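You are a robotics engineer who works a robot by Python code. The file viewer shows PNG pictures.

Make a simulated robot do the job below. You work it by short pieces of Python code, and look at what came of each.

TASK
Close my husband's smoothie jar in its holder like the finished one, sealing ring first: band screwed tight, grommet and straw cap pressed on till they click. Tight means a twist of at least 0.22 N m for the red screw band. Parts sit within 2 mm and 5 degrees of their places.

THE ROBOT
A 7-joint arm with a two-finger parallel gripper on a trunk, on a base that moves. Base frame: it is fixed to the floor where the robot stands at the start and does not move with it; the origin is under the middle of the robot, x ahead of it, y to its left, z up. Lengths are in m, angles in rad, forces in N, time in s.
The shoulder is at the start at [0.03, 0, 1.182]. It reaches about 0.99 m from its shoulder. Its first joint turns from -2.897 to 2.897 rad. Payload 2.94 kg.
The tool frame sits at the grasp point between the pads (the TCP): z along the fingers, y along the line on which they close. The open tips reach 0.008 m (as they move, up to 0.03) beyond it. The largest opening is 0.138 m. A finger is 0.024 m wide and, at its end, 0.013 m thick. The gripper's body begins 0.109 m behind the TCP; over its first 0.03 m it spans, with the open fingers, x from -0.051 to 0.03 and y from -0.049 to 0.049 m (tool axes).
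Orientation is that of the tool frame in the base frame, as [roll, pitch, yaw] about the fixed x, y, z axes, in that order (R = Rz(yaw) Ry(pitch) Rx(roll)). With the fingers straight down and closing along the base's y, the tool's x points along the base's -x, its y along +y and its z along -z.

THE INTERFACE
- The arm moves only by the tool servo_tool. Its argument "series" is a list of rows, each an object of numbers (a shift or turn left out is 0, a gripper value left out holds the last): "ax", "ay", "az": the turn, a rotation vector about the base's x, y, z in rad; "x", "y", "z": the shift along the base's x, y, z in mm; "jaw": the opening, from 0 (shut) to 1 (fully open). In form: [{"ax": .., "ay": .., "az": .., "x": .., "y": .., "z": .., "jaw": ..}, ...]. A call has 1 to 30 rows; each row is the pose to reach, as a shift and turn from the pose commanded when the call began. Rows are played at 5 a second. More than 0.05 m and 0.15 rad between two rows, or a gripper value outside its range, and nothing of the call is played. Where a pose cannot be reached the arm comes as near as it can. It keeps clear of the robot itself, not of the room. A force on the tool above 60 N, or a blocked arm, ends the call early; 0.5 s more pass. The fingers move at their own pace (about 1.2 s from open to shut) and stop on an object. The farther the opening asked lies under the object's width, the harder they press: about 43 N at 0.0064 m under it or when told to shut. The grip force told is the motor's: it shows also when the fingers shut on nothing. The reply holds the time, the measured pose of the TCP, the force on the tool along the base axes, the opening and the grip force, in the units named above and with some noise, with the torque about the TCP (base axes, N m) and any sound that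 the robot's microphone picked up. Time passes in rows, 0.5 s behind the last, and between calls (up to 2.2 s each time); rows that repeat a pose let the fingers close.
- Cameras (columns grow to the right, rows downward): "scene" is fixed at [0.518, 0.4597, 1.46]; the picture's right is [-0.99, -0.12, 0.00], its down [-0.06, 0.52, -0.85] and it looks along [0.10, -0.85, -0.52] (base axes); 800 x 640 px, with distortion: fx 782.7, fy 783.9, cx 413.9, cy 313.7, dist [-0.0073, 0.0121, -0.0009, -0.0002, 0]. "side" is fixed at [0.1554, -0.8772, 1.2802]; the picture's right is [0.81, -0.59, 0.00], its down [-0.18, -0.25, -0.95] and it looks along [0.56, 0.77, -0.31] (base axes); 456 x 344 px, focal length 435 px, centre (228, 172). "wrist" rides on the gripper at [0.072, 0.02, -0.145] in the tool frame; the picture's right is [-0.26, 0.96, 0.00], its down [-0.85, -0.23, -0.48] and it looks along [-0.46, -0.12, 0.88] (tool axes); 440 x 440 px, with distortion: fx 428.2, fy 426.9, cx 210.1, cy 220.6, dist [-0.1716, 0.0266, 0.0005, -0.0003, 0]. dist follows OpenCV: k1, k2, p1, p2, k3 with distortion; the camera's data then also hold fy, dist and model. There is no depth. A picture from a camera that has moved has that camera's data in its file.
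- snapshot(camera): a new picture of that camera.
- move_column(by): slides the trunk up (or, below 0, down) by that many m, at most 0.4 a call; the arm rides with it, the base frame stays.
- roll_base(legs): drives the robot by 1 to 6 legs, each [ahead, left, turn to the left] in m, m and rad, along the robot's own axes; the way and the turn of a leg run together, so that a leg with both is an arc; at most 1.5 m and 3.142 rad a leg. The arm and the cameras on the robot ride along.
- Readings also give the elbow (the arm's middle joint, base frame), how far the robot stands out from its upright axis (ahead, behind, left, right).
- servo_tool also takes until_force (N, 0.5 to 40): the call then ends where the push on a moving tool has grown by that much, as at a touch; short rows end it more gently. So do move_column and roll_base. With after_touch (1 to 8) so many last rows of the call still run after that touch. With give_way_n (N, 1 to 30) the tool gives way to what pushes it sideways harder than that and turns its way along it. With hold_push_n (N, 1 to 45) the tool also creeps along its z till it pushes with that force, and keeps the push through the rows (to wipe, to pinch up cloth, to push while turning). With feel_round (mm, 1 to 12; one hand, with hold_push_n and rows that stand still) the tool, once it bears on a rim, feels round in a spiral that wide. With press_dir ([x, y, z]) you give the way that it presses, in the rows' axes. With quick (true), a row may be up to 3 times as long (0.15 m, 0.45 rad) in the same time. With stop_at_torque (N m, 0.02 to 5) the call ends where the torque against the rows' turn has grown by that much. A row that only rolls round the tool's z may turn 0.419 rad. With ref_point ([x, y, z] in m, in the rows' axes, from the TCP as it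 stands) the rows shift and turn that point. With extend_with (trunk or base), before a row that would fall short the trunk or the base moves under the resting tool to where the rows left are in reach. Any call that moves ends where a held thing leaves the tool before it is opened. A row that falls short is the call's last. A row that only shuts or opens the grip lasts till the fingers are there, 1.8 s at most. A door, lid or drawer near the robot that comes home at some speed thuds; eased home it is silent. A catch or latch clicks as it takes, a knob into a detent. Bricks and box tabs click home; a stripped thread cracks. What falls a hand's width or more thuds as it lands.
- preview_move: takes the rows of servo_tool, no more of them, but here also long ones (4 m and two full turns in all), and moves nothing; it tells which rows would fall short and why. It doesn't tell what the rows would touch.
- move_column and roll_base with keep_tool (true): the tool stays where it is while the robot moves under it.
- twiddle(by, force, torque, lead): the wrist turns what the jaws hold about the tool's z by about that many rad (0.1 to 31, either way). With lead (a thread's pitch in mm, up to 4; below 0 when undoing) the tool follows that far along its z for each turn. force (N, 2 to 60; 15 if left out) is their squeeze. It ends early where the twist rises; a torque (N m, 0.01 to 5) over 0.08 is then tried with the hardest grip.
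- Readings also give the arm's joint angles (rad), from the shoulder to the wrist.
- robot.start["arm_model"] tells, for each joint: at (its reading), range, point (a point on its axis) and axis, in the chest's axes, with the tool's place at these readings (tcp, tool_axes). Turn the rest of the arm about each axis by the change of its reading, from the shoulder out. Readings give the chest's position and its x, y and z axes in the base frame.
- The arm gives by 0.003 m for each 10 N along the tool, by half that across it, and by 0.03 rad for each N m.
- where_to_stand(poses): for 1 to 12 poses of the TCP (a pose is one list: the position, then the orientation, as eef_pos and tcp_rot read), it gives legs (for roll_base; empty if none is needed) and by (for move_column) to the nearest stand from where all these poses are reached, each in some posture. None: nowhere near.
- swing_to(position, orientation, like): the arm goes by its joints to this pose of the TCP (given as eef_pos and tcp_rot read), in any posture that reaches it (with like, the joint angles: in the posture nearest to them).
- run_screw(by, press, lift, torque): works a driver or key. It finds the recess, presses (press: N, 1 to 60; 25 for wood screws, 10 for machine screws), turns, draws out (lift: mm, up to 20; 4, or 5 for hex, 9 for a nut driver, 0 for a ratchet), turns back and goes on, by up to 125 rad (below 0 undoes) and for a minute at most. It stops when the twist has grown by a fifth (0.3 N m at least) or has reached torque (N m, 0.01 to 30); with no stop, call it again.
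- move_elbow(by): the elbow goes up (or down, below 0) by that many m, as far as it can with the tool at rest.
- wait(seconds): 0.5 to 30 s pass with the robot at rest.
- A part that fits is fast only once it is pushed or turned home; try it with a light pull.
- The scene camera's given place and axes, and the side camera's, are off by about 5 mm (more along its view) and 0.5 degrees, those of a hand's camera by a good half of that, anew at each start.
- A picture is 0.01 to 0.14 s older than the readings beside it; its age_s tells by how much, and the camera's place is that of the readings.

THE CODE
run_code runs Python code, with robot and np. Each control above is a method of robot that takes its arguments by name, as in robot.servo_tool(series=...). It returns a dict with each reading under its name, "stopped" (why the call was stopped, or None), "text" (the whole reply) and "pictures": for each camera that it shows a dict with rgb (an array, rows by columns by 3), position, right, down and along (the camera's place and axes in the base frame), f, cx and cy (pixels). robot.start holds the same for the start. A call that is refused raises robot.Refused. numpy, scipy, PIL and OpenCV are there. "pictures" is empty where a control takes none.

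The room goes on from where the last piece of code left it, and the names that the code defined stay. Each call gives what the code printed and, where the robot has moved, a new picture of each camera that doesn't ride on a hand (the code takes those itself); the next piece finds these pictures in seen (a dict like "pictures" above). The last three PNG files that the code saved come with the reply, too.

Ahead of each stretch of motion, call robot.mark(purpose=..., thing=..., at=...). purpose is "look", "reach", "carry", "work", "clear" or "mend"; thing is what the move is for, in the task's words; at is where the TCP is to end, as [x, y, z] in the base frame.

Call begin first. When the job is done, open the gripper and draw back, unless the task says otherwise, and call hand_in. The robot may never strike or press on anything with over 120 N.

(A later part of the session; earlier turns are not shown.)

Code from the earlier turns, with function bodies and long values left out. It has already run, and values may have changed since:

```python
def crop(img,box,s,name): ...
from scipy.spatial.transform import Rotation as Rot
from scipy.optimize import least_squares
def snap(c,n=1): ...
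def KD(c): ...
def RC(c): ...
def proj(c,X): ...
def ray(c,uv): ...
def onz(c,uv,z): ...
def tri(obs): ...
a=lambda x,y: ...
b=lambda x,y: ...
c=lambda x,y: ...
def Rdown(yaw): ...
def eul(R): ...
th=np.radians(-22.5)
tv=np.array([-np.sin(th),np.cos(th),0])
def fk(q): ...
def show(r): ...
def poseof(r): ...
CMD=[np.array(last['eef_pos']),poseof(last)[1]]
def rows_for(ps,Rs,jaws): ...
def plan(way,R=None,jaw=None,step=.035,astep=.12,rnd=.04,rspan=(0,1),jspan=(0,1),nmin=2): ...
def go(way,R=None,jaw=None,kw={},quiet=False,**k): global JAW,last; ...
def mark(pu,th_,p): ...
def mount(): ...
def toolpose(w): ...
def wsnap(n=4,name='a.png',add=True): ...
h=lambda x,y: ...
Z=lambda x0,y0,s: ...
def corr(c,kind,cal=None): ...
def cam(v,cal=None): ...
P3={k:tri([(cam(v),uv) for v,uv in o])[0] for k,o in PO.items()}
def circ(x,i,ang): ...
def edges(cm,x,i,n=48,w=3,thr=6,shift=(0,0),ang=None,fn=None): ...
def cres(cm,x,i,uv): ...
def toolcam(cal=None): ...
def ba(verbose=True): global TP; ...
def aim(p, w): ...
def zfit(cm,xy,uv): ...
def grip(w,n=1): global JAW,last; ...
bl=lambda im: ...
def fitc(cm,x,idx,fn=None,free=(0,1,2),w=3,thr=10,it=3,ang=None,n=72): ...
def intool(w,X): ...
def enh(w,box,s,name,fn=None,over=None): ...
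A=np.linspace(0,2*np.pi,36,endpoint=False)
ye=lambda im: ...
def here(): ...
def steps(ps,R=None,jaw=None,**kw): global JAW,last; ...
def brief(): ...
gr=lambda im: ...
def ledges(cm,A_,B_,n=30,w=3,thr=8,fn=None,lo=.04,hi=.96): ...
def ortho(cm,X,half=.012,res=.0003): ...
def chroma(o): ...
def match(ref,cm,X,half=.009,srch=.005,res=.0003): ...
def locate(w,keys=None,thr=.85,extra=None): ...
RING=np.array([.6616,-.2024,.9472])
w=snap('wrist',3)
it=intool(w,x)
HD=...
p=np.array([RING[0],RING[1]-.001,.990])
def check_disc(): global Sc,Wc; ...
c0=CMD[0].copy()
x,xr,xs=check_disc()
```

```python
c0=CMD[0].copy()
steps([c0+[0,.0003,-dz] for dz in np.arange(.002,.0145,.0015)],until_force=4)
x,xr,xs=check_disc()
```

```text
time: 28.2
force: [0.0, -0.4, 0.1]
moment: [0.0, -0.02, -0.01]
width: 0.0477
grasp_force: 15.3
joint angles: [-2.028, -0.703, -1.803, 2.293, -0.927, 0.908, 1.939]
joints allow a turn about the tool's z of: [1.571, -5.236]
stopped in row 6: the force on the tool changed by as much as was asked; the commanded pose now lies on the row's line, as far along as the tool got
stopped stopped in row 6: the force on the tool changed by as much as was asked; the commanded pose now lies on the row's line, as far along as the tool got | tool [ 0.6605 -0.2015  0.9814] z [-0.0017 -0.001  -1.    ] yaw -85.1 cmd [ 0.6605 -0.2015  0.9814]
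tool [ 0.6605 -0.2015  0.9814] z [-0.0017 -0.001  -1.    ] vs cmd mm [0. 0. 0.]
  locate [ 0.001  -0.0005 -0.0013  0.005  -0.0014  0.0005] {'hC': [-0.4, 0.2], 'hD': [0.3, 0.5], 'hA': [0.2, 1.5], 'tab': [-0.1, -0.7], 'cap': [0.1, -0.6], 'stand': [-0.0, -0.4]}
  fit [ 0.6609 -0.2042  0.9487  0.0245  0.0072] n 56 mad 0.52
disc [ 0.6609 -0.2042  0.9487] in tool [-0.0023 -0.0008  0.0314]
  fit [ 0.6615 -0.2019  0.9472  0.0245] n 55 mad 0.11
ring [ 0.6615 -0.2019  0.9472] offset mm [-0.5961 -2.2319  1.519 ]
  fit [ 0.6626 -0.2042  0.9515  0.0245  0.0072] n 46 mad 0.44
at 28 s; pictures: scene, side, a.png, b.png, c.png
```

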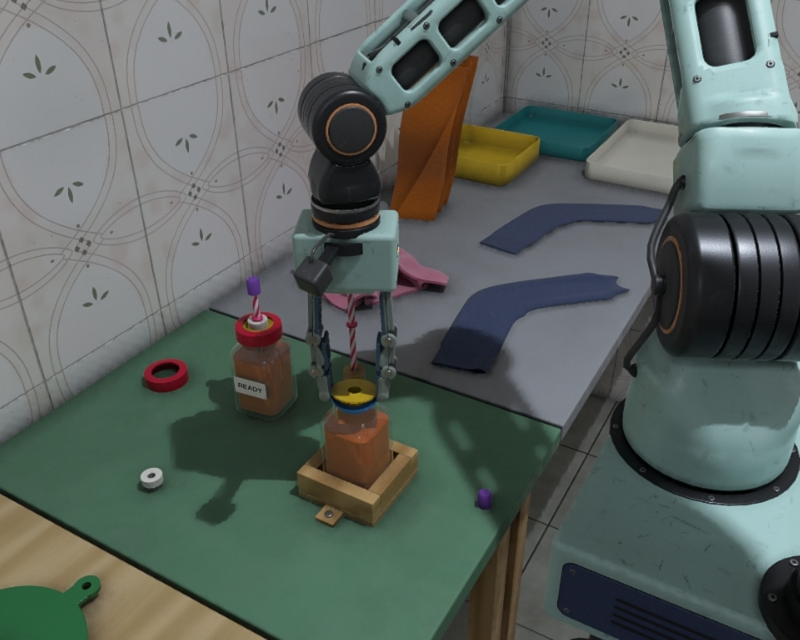

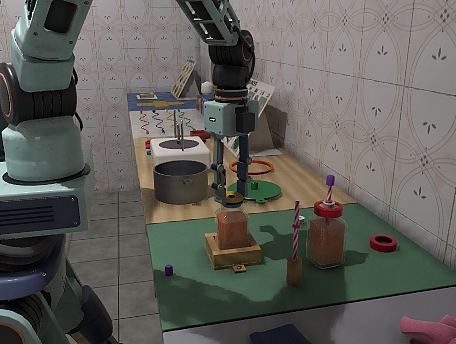

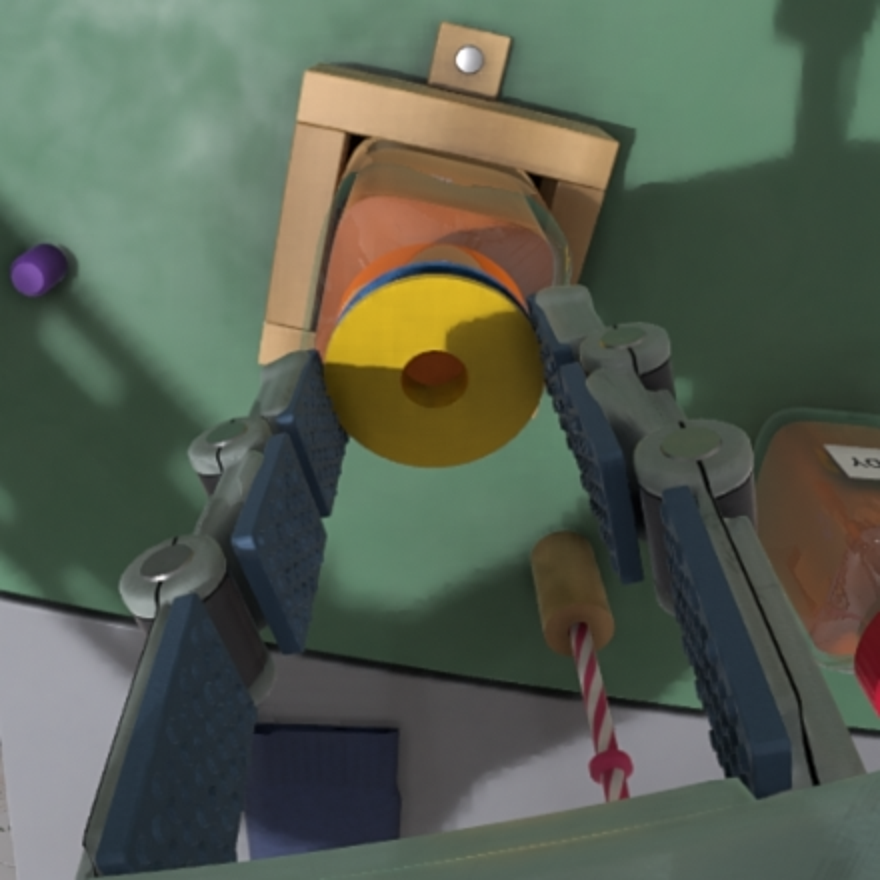

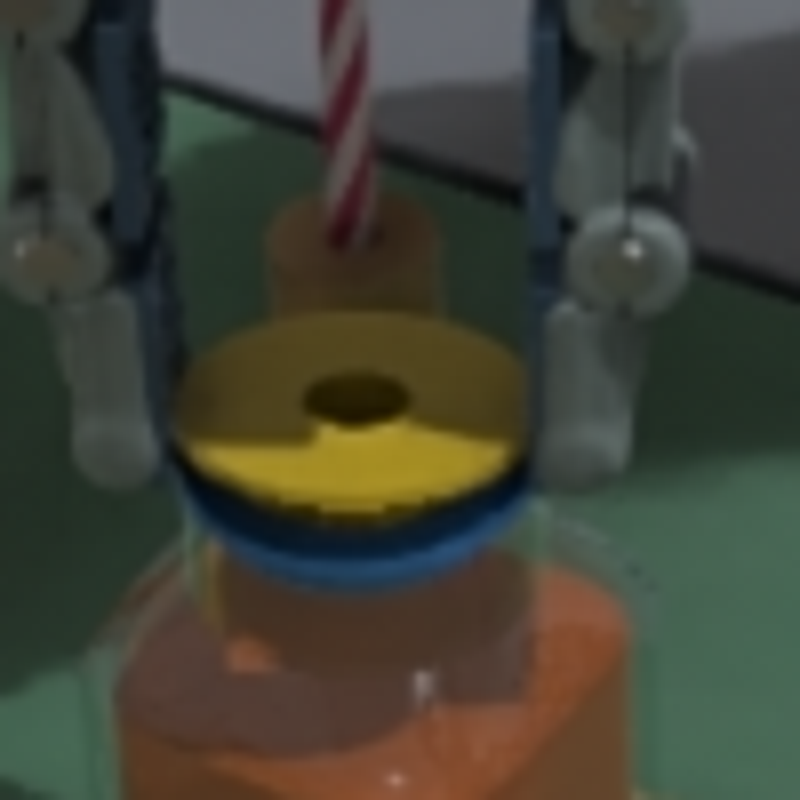

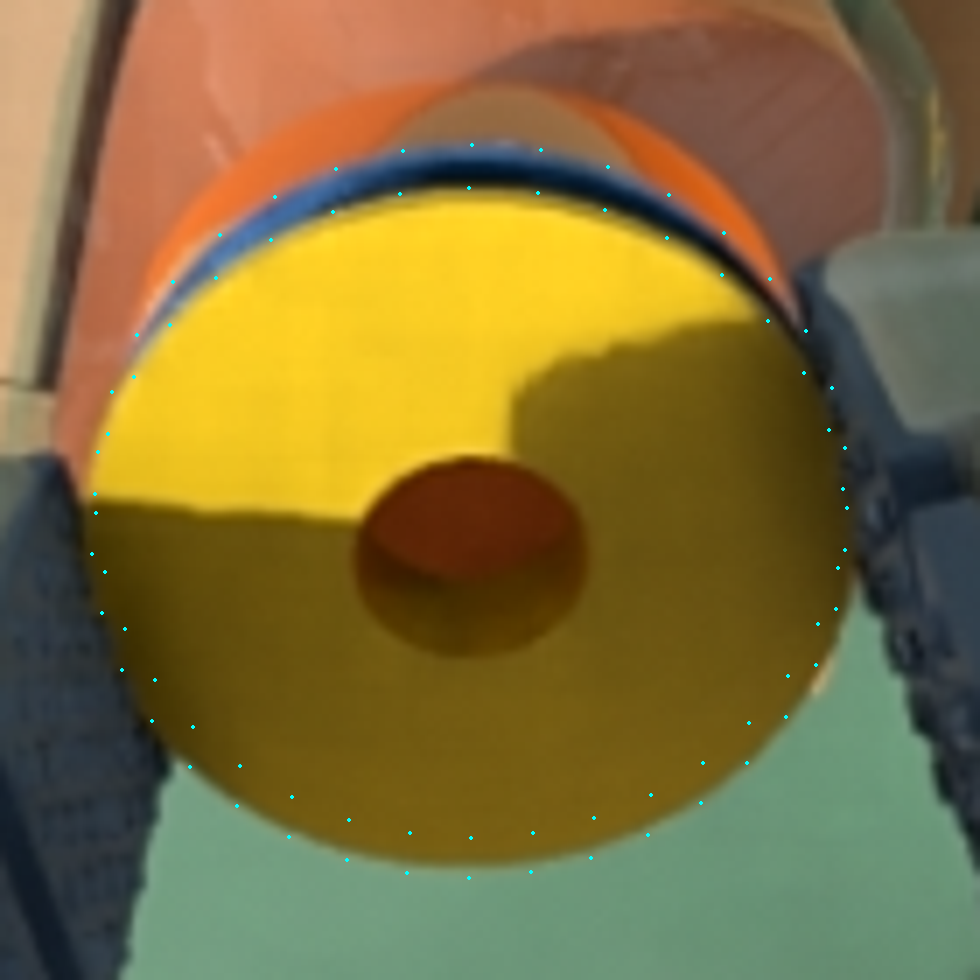

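```python
c0=CMD[0].copy()
mark('mend','lid disc',c0+[0,-.001,-.005])
steps([c0+np.array(d)/1000 for d in [(0,-.8,0),(0,-1.5,0),(0,-1.6,-.5),(0,-1.6,-1.5),(0,-1.4,-2.5),(0,-1.2,-3.5),(0,-1,-4.5),(0,-1,-5.5),(0,-1,-6.5)]],until_force=4)
x,xr,xs=check_disc()
```

```text
time: 30.1
force: [-0.5, -0.3, 1.0]
moment: [-0.02, -0.01, -0.03]
width: 0.0477
grasp_force: 16.0
joint angles: [-2.032, -0.709, -1.813, 2.292, -0.935, 0.904, 1.936]
joints allow a turn about the tool's z of: [1.571, -5.236]
stopped in row 7: the force on the tool changed by as much as was asked; the commanded pose now lies on the row's line, as far along as the tool got
stopped stopped in row 7: the force on the tool changed by as much as was asked; the commanded pose now lies on the row's line, as far along as the tool got | tool [ 0.6609 -0.2038  0.9768] z [ 0.0001 -0.0018 -1.    ] yaw -85.1 cmd [ 0.6609 -0.2038  0.9768]
tool [ 0.6609 -0.2038  0.9768] z [ 0.0001 -0.0018 -1.    ] vs cmd mm [0. 0. 0.]
  locate [ 0.0006 -0.0006  0.0007  0.0045 -0.0003  0.0006] {'hC': [-0.3, 0.2], 'hD': [0.5, 0.5], 'hA': [0.1, 0.5], 'tab': [-0.1, -0.5], 'cap': [-0.0, -0.4], 'stand': [0.1, -0.4]}
  fit [ 0.6609 -0.2065  0.9464  0.0245  0.0072] n 52 mad 0.43
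disc [ 0.6609 -0.2065  0.9464] in tool [-0.0021 -0.0008  0.031 ]
  fit [ 0.6615 -0.2028  0.9472  0.0245] n 58 mad 0.10
ring [ 0.6615 -0.2028  0.9472] offset mm [-0.6587 -3.6969 -0.783 ]
  fit [ 0.663  -0.2065  0.9487  0.0245  0.0072] n 47 mad 0.31
at 30 s; pictures: scene, side, a.png, b.png, c.png
```

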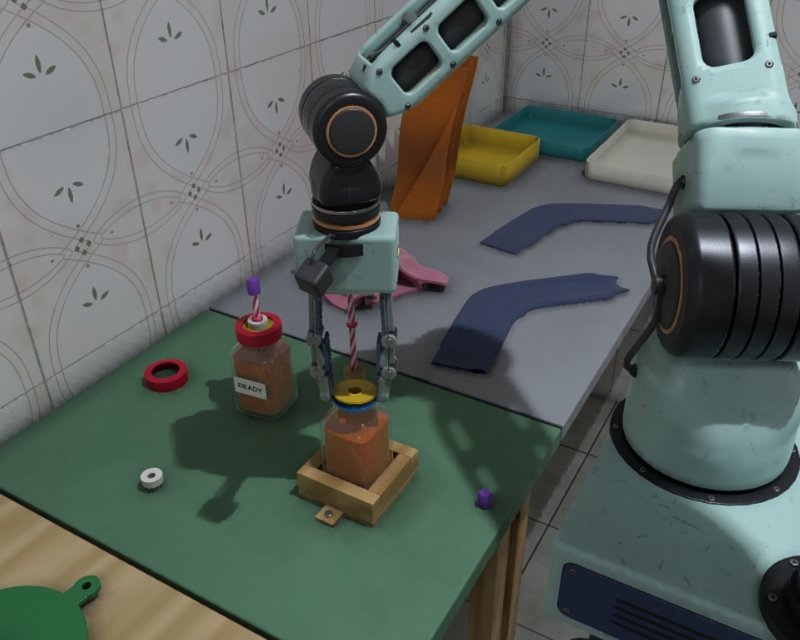

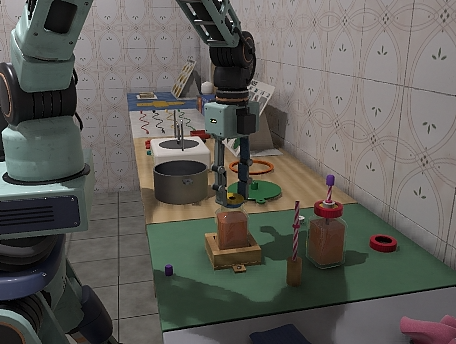

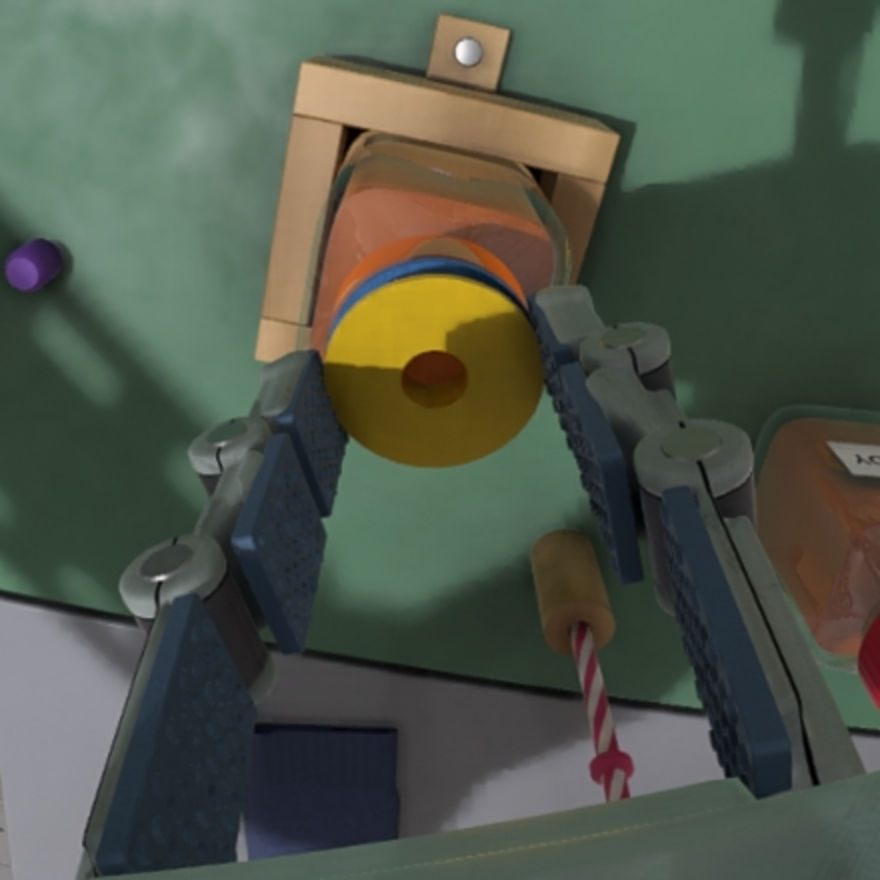

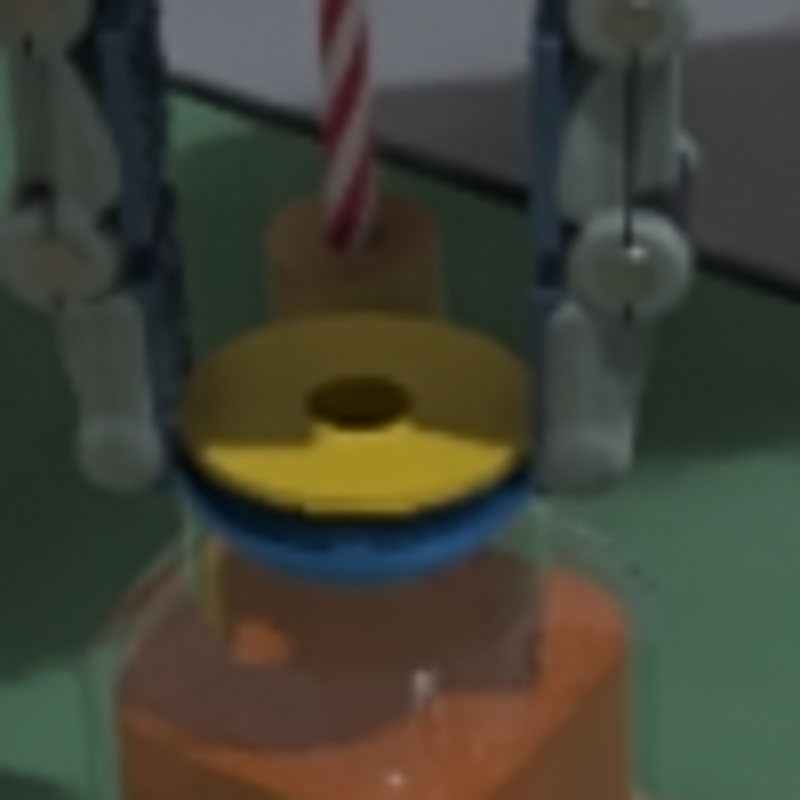

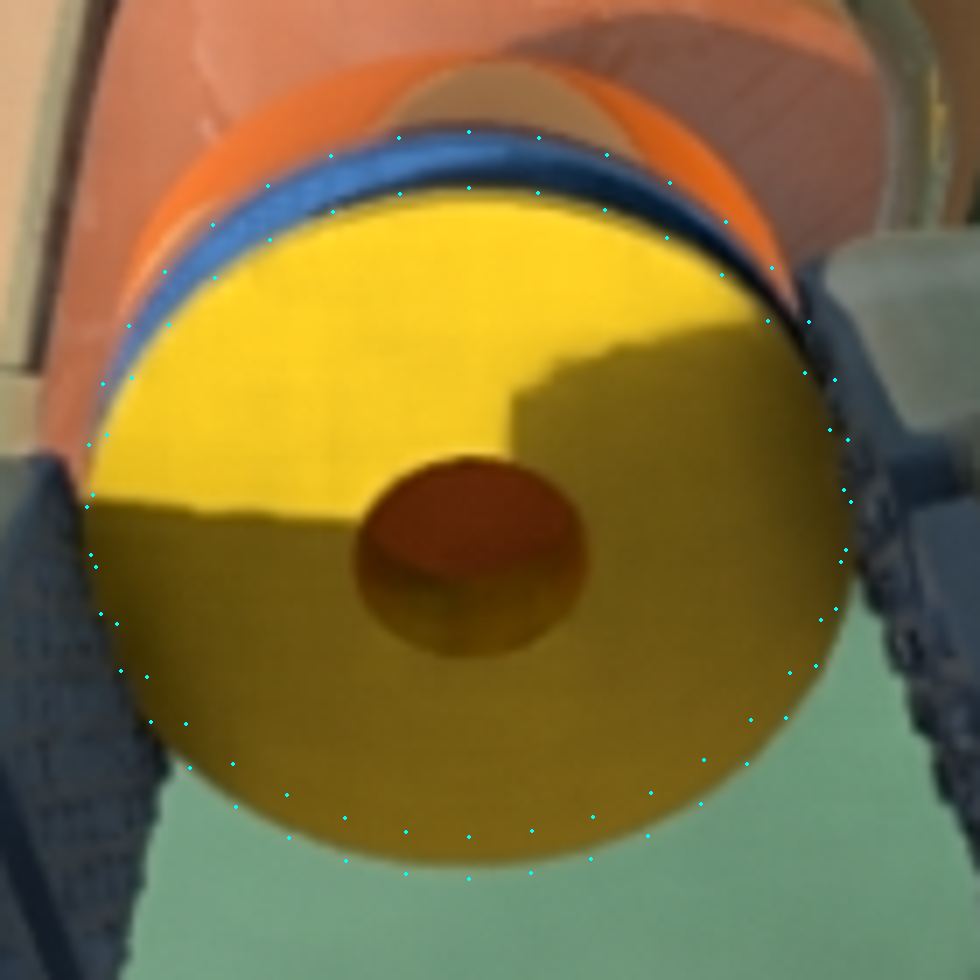

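```python
c0=CMD[0].copy(); p=np.array([.680,-.208,1.025])
mark('clear','lid disc',p)
grip(.064)
go([c0+[0,0,.035],p],jaw=.078/.138,step=.025,quiet=True); brief()
W12=wsnap(); S12=snap('scene',8); D12=snap('side',8); crop(S12['rgb'],(310,340,410,440),8,'b.png'); crop(D12['rgb'],(200,180,270,240),14,'c.png')
d=locate(W12,['hC','hD','hA','tab','cap','stand']); x,E=fitc(d,[.6615,-.203,.949,.0245,.0072],[0],lambda im:im[...,1]-im[...,2])
_=fitc(corr(S12,'scene'),x,[1],ye,free=(0,2),w=2)
Rb=Rdown(th)
for tilt in (0,3,6):
    R=Rot.from_rotvec(-tv*np.radians(tilt)).as_matrix()@Rb
    print(tilt,robot.preview_move(series=plan([[.8,-.26,1.07],[.945,-.365,1.05],np.array([.959,-.37,.825])-R[:,2]*.029],R)[0])['text'])
```

```text
time: 30.6
eef_pos: [0.6604, -0.2023, 0.9776]
tcp_rot: [3.141, -0.001, 1.654]
force: [-1.0, -0.1, -0.4]
mean force: [-0.2, -0.2, -0.29]
moment: [0.01, -0.06, 0.02]
width: 0.0634
grasp_force: 0.0
joint angles: [-2.032, -0.709, -1.813, 2.292, -0.935, 0.904, 1.936]
elbow: [0.3915, -0.3046, 1.4516]
joints allow a turn about the tool's z of: [1.571, -5.236]
trunk travel left (down, up): [-0.403, 0.051]
robot x, y, heading: [0.3121, -0.0542, -0.394]
stands out: [0.435, 0.283, 0.283, 0.283]
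chest position: [0.3127, -0.0532, 1.1834]
chest axes: [[0.9238, -0.3828, 0.0], [0.3828, 0.9238, 0.0], [0.0, 0.0, 1.0]]
rows 4 stopped None err mm [-0.6  0.5  1.3] rot [-0.0002 -0.0006  0.001 ]
time: 32.0
force: [0.8, 0.3, 0.4]
moment: [0.0, 0.0, 0.02]
width: 0.0791
grasp_force: 0.1
joint angles: [-1.99, -0.674, -1.703, 2.192, -0.813, 1.023, 1.845]
joints allow a turn about the tool's z of: [1.745, -5.236]
stopped None | tool [ 0.6803 -0.2069  1.0261] z [-0.0009 -0.0043 -1.    ] yaw -85.1 cmd [ 0.68  -0.208  1.025]
tool [ 0.6802 -0.2069  1.0261] z [-0.0007 -0.0041 -1.    ] vs cmd mm [0.2349 1.0895 1.0899]
  locate [-0.0001 -0.0002 -0.0003  0.0007 -0.0011  0.001 ] {'hC': [-0.3, 0.3], 'hD': [-0.1, 0.9], 'hA': [-0.1, -0.1], 'tab': [-0.0, -0.5], 'cap': [0.1, -0.4], 'stand': [0.7, -0.0]}
  fit [ 0.66   -0.2027  0.9462  0.0245  0.0072] n 72 mad 0.10
  fit [ 0.6607 -0.2027  0.949   0.0245  0.0072] n 56 mad 0.19
0 every row is in reach
3 every row is in reach
6 every row is in reach
at 32 s; pictures: scene, side, a.png, b.png, c.png
```

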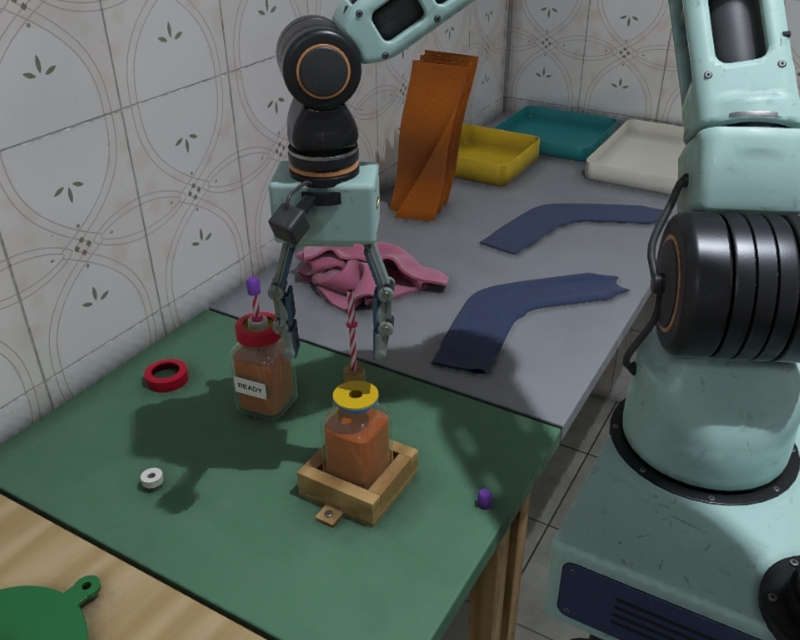

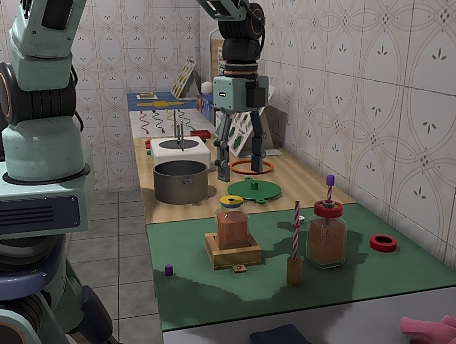

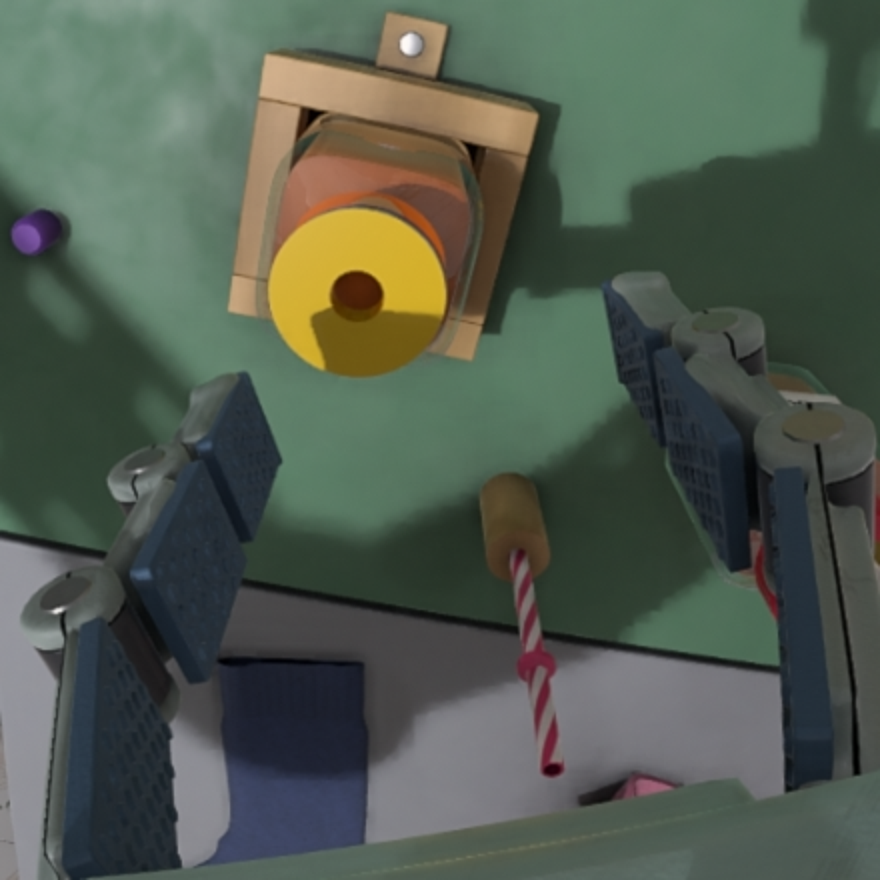

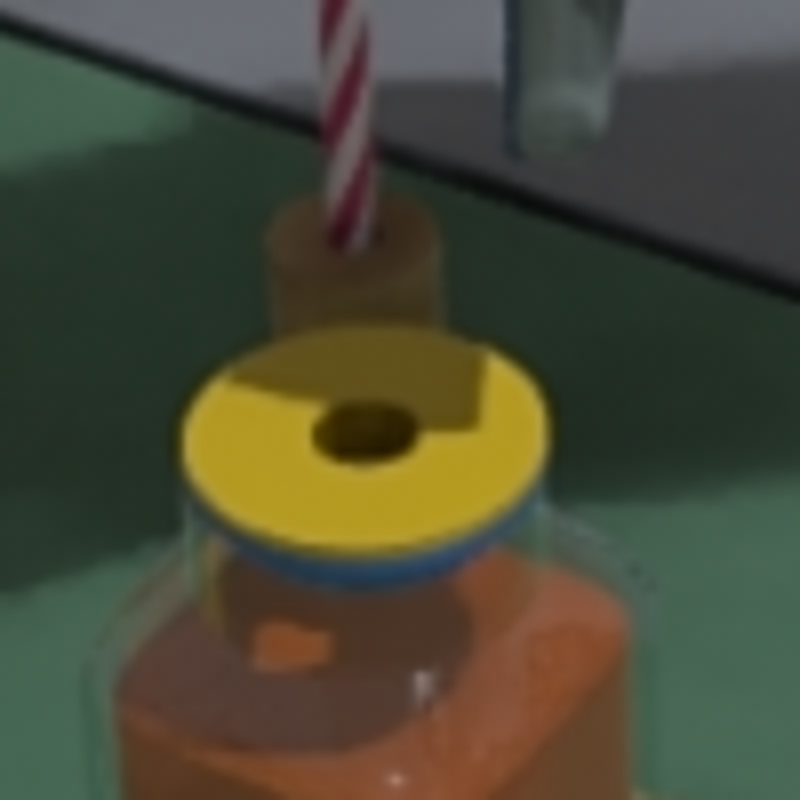

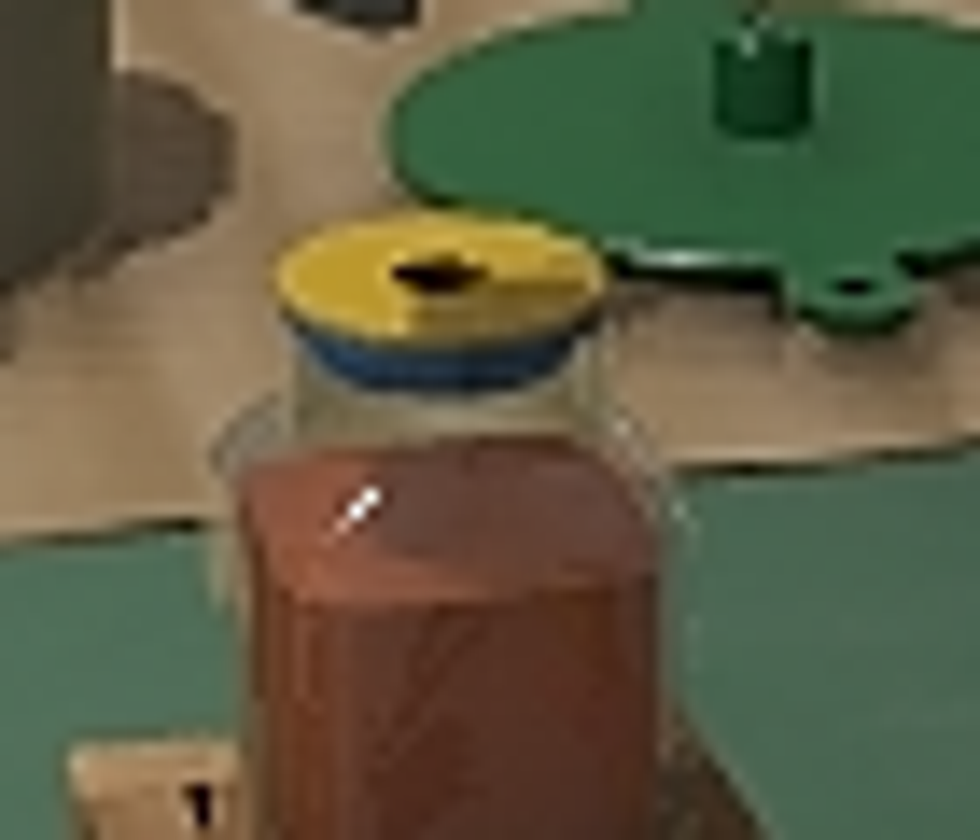

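```python
rd=lambda im:im[...,0]-im[...,1]
xb,E=fitc(cam('S0'),np.r_[P3['band'],.031,.019],[0,1],rd,free=(0,1,3,4),w=2,ang=np.arange(200,400,4))
BAND=np.array([.9588,-.3699,.8364])
p=np.array([.958,-.370,.885])
rows=plan([[.82,-.255,1.065],[.953,-.362,1.05],p],Rb,.084/.138,rspan=(0,.6),step=.03,rnd=.05)[0]
t=robot.preview_move(series=rows)['text']; print(t,len(rows))
if t.startswith('every'):
    mark('reach','red screw band',[.959,-.37,.852])
    go([[.82,-.255,1.065],[.953,-.362,1.05],p],Rb,.084/.138,rspan=(0,.6),step=.03,rnd=.05)
    W13=wsnap()
```

```text
fit [ 0.9585 -0.3686  0.8364  0.0285  0.0181] n 100 mad 0.11
every row is in reach 23
time: 36.9
eef_pos: [0.9574, -0.3686, 0.885]
tcp_rot: [3.141, 0.002, 2.752]
force: [0.0, -0.1, 0.4]
moment: [0.04, 0.03, -0.01]
width: 0.0822
grasp_force: 0.0
joint angles: [-2.745, -1.464, -1.972, 0.731, -1.197, 1.388, 0.276]
elbow: [0.6163, -0.2973, 1.2082]
joints allow a turn about the tool's z of: [2.793, -3.142]
trunk travel left (down, up): [-0.403, 0.051]
robot x, y, heading: [0.3121, -0.0542, -0.394]
stands out: [0.767, 0.283, 0.283, 0.283]
chest position: [0.3128, -0.0532, 1.1837]
chest axes: [[0.9238, -0.3828, 0.0], [0.3828, 0.9238, 0.0], [0.0001, 0.0, 1.0]]
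rows 23 stopped None err mm [-0.6  1.4  0. ] rot [-0.0002 -0.0021  0.0031]
tool [ 0.9564 -0.368   0.8847] z [ 0.001  -0.0011 -1.    ] vs cmd mm [-1.5714  2.0095 -0.2886]
at 37 s; pictures: scene, side, a.png
```

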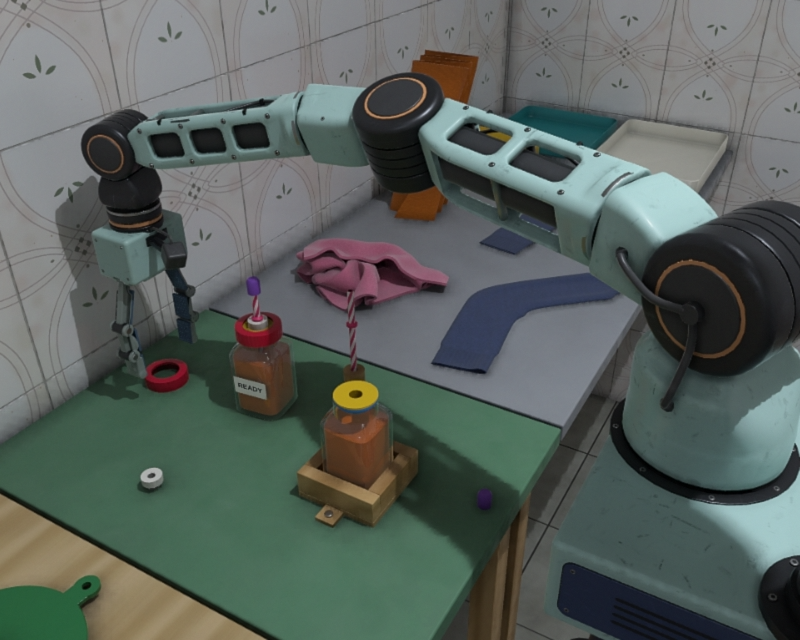

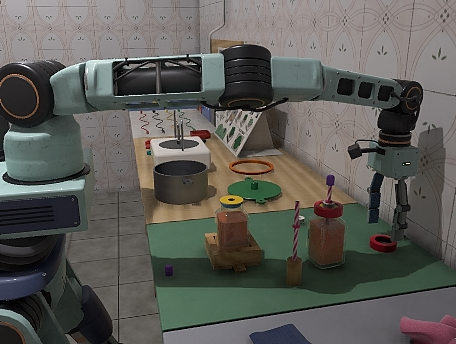

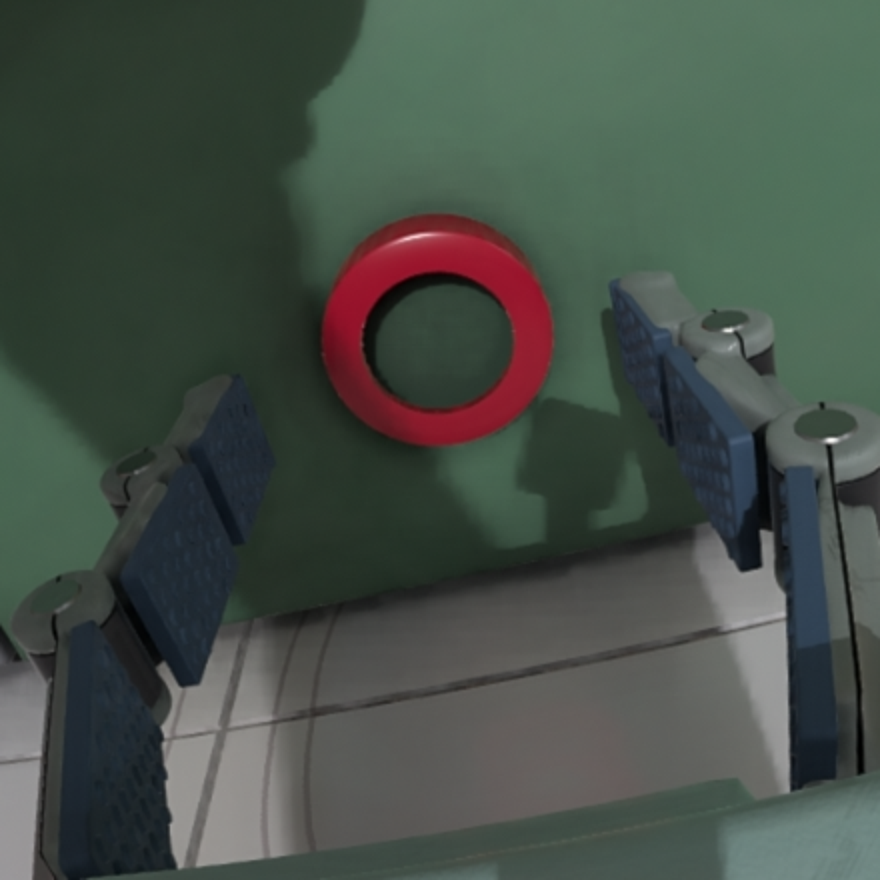

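```python
cw=corr(W13,'wrist')
x,E=fitc(cw,np.r_[BAND[:2],.8355,.029,.0185],[1],rd,free=(0,1,4),w=5)
x2,E=fitc(cw,x,[0],rd,free=(0,1,3),w=3,ang=np.arange(-125,50,3))
x3,E=fitc(cw,np.r_[x[:2],.819,x2[3:]],[0],rd,free=(2,),w=3,ang=np.arange(100,185,3))
print(tri([(cw,proj(cw,x[:3])[0]),(cam('S0'),proj(cam('S0'),xb[:3])[0])]))
XB=x.copy(); XB[3]=x2[3]
print(intool(W13,x))
pt=toolpose(W13)[0]; p=CMD[0]+np.array([x[0],x[1],.8355+.0155])-pt
print(p,robot.preview_move(series=plan([p],step=.012)[0])['text'])
```

```text
fit [ 0.958  -0.3679  0.8355  0.029   0.0184] n 72 mad 0.31
  fit [ 0.9581 -0.3679  0.8355  0.0284  0.0184] n 59 mad 0.09
  fit [ 0.958  -0.3679  0.8186  0.0284  0.0184] n 29 mad 0.10
(array([ 0.9577, -0.3674,  0.8373]), [array([0.4, 0.3]), array([0.2, 0. ])])
[-0.0014  0.0008  0.0492]
[ 0.9596 -0.3699  0.8513] every row is in reach
at 37 s; pictures: scene, side
```

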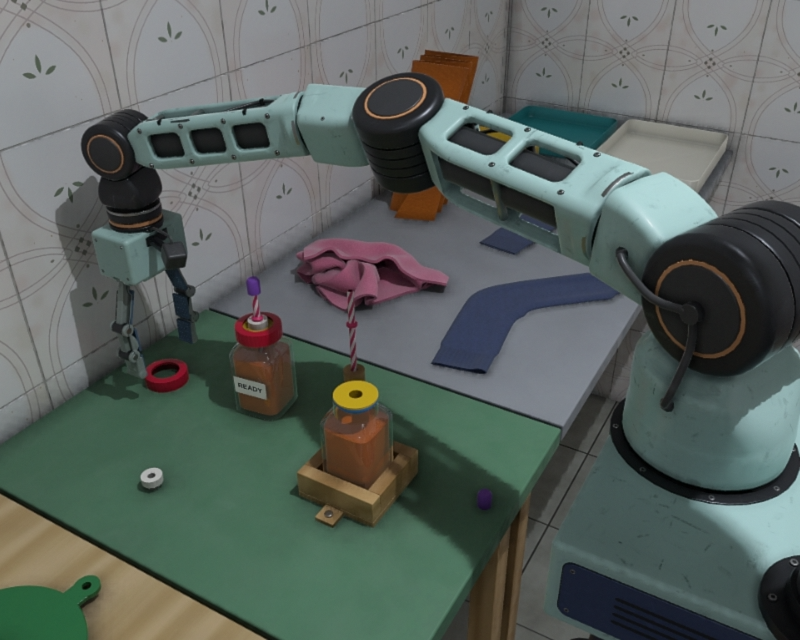

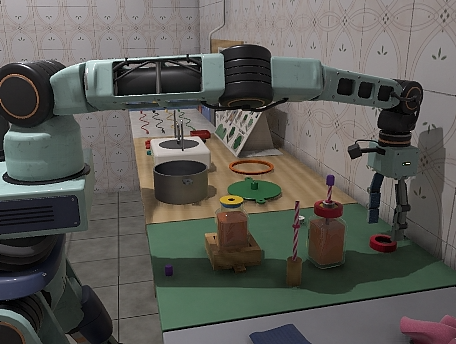

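```python
go([p+[0,0,.0007]],jaw=.07/.138,step=.012,quiet=True); brief()
def band_fit(cw,x0,az):  # az: azimuth of the far side
    x=np.r_[x0[:3],.0284,.0184]
    for w in (4,1.5,1.5):
        E={0:edges(cw,x,0,w=w,fn=rd,thr=10,ang=np.arange(az-65,az+65,3)),1:edges(cw,x,1,w=w,fn=rd,thr=10,ang=np.arange(az+100,az+260,4))}
        s=least_squares(lambda y:np.concatenate([cres(cw,np.r_[y,x[3:]],i,e) for i,e in E.items()]),x[:3],loss='soft_l1',f_scale=.3,x_scale=1e-3); x[:3]=s.x
    print('  band',x[:3],len(s.fun),'mad %.2f'%np.median(np.abs(s.fun))); return x
w=snap('wrist',3); x=band_fit(corr(w,'wrist'),XB,-38); it=intool(w,x); print(it)
if abs(it[0])<.0012 and .012<it[2]<.020:
    grip(.051,2)
    W14=wsnap(); x=band_fit(corr(W14,'wrist'),x,-38); HB=intool(W14,x); print(HB)
```

```text
rows 4 stopped None err mm [-0.8965  1.3619  0.3114] rot [0.0013 0.0016 0.0001]
time: 38.3
force: [-0.1, 0.1, 0.0]
moment: [0.0, -0.01, -0.03]
width: 0.0689
grasp_force: 0.1
joint angles: [-2.805, -1.457, -2.189, 0.686, -1.0, 1.292, 0.225]
joints allow a turn about the tool's z of: [2.793, -3.142]
stopped None | tool [ 0.9595 -0.3678  0.852 ] z [ 0.0009  0.0008 -1.    ] yaw -22.3 cmd [ 0.9596 -0.3699  0.852 ]
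  band [ 0.959  -0.3678  0.8354] 84 mad 0.10
[ 0.0005 -0.0003  0.0166]
time: 39.5
eef_pos: [0.9588, -0.3683, 0.8525]
tcp_rot: [-3.141, -0.002, 2.749]
force: [-0.6, 0.3, -0.4]
mean force: [0.44, 0.08, 0.09]
moment: [0.0, 0.02, -0.01]
width: 0.0576
grasp_force: 41.7
joint angles: [-2.805, -1.457, -2.189, 0.686, -1.0, 1.292, 0.227]
elbow: [0.6275, -0.2858, 1.2046]
joints allow a turn about the tool's z of: [2.793, -3.142]
trunk travel left (down, up): [-0.403, 0.051]
robot x, y, heading: [0.3121, -0.0542, -0.394]
stands out: [0.769, 0.283, 0.283, 0.283]
chest position: [0.3127, -0.0532, 1.1831]
chest axes: [[0.9238, -0.3828, 0.0], [0.3828, 0.9238, 0.0], [0.0, 0.0, 1.0]]
tool [ 0.9596 -0.3676  0.8522] z [ 0.0004  0.0003 -1.    ] vs cmd mm [-0.0406  2.2779  0.1651]
  band [ 0.9592 -0.3672  0.8353] 84 mad 0.11
[0.0004 0.0002 0.0168]
at 40 s; pictures: scene, side, a.png
```

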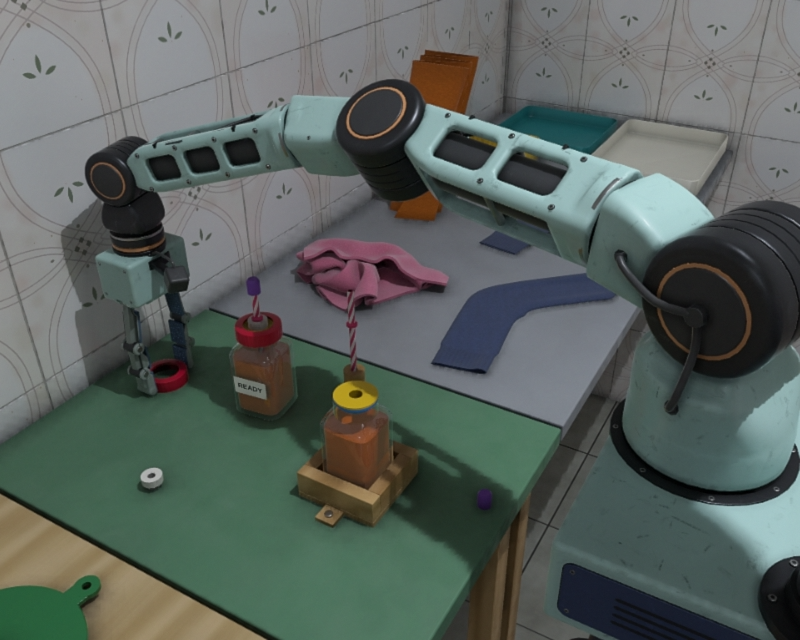

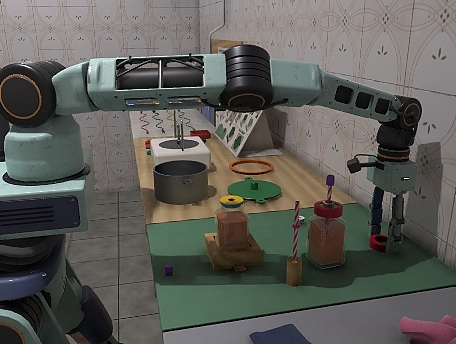

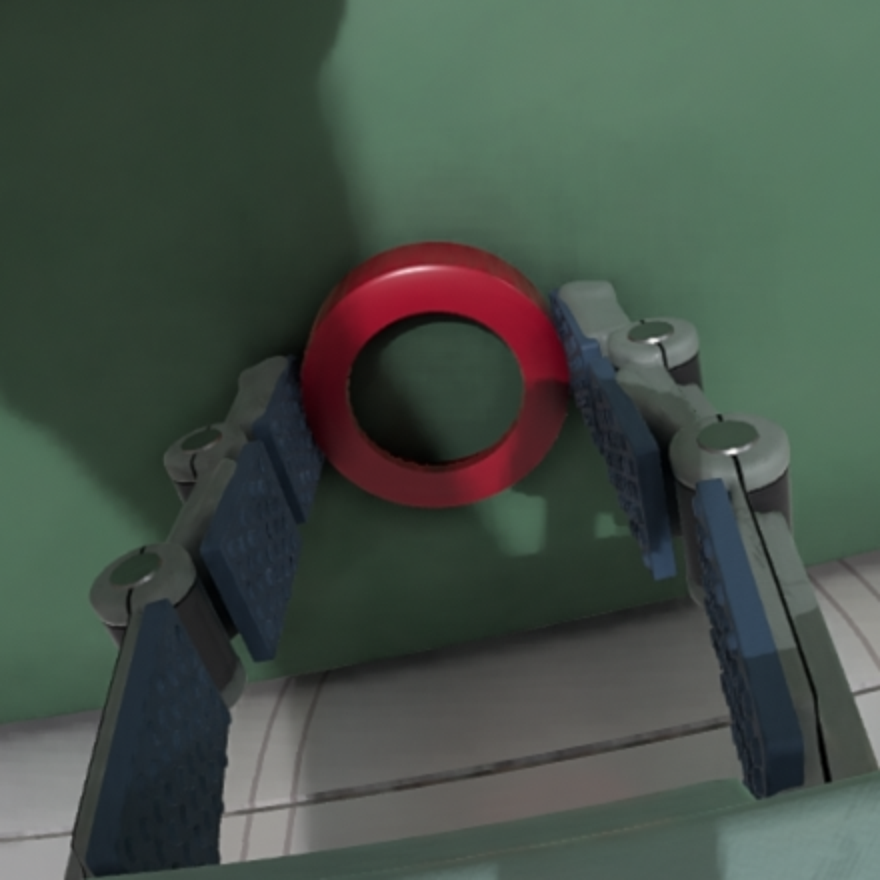

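```python
def plan2(way,yaw0,yaw1,n=30,rnd=.06,r0=1,r1=None):
    r1=r1 or n
    rows,p,_=plan(way,None,None,step=1,rnd=rnd,nmin=n)
    m=r1-r0; t=(np.arange(m)+.5)/m; v=np.minimum(1,np.minimum(t,1-t)/.12); s=np.r_[np.zeros(r0),np.cumsum(v)/v.sum(),np.ones(n-r1)]
    for row,x in zip(rows,s):
        a_=Rot.from_matrix(Rdown(yaw0+(yaw1-yaw0)*x)@CMD[1].T).as_rotvec(); row.update(ax=float(a_[0]),ay=float(a_[1]),az=float(a_[2]))
    return rows,p,Rdown(yaw1)
JC=np.array([.6610,-.2027]); c0=CMD[0].copy()
p=np.array([JC[0],JC[1]+.0005,.992]); YB=np.radians(172)
rows,p,R=plan2([[c0[0]-.006,c0[1]+.003,1.065],[.82,-.255,1.065],[p[0],p[1],1.04],p],th,YB,r0=1,r1=29)
t=robot.preview_move(series=rows)['text']; print(t)
if t.startswith('every'):
    mark('carry','red screw band',[JC[0],JC[1],.973])
    last=robot.servo_tool(series=rows); CMD[0],CMD[1]=p,R; brief()
    W15=wsnap(); S15=snap('scene',8); D15=snap('side',8); crop(S15['rgb'],(310,340,410,440),8,'b.png'); crop(D15['rgb'],(200,170,270,230),14,'c.png')
```

```text
would fall short: row 26, 27, 28, 29, 30 (row 26: joint 3, 7 at its end (1 is at the shoulder); short by 0.003 m and 0.175 rad; another posture of the arm reaches the last pose; with extend_with the robot looks for a place from which the rows are in reach)
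at 40 s; pictures: scene, side
```

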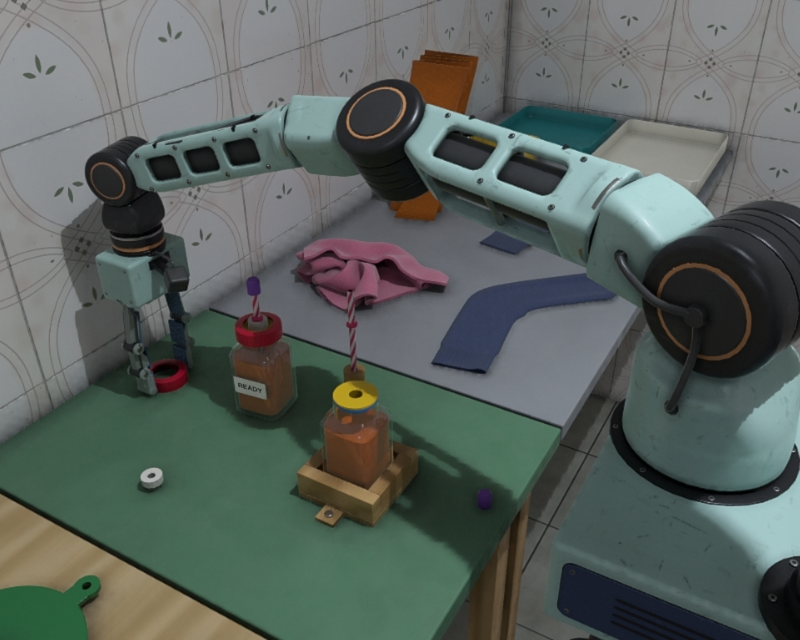

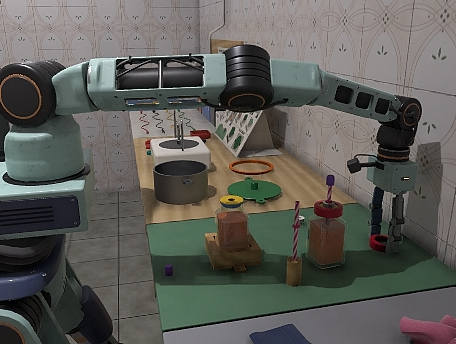

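```python
way=[[c0[0]-.006,c0[1]+.003,1.065],[.82,-.255,1.065],[p[0],p[1],1.04],p]
ok=[]
for yb in (160,150,140,130,120,110,100):
    rows,p,R=plan2(way,th,np.radians(yb),r0=3,r1=29)
    t=robot.preview_move(series=rows)['text']; print(yb,t[:130])
    if t.startswith('every'): ok.append(yb)
if len(ok)>1:
    YB=np.radians(ok[1]); rows,p,R=plan2(way,th,YB,r0=3,r1=29)
    mark('carry','red screw band',[JC[0],JC[1],.973])
    last=robot.servo_tool(series=rows); CMD[0],CMD[1]=p,R; brief()
    W15=wsnap(); S15=snap('scene',8); D15=snap('side',8); crop(S15['rgb'],(310,340,410,440),8,'b.png'); crop(D15['rgb'],(200,170,270,230),14,'c.png')
```

```text
160 would fall short: row 28, 29, 30 (row 28: joint 3, 7 at its end (1 is at the shoulder); short by 0.001 m and 0.279 rad; another po
150 every row is in reach
140 every row is in reach
130 every row is in reach
120 every row is in reach
110 every row is in reach
100 every row is in reach
time: 45.9
force: [-0.2, -0.6, -0.7]
moment: [0.01, -0.01, -0.01]
width: 0.0576
grasp_force: 42.0
joint angles: [-1.96, -1.115, -1.527, 2.285, -1.189, 1.309, -1.775]
joints allow a turn about the tool's z of: [5.585, -1.222]
stopped None | tool [ 0.658  -0.2007  0.9913] z [-0.0028  0.0014 -1.    ] yaw 140.1 cmd [ 0.661  -0.2022  0.992 ]
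tool [ 0.6581 -0.2007  0.9914] z [-0.0028  0.0014 -1.    ] vs cmd mm [-2.8839  1.4897 -0.6164]
at 46 s; pictures: scene, side, a.png, b.png, c.png
```

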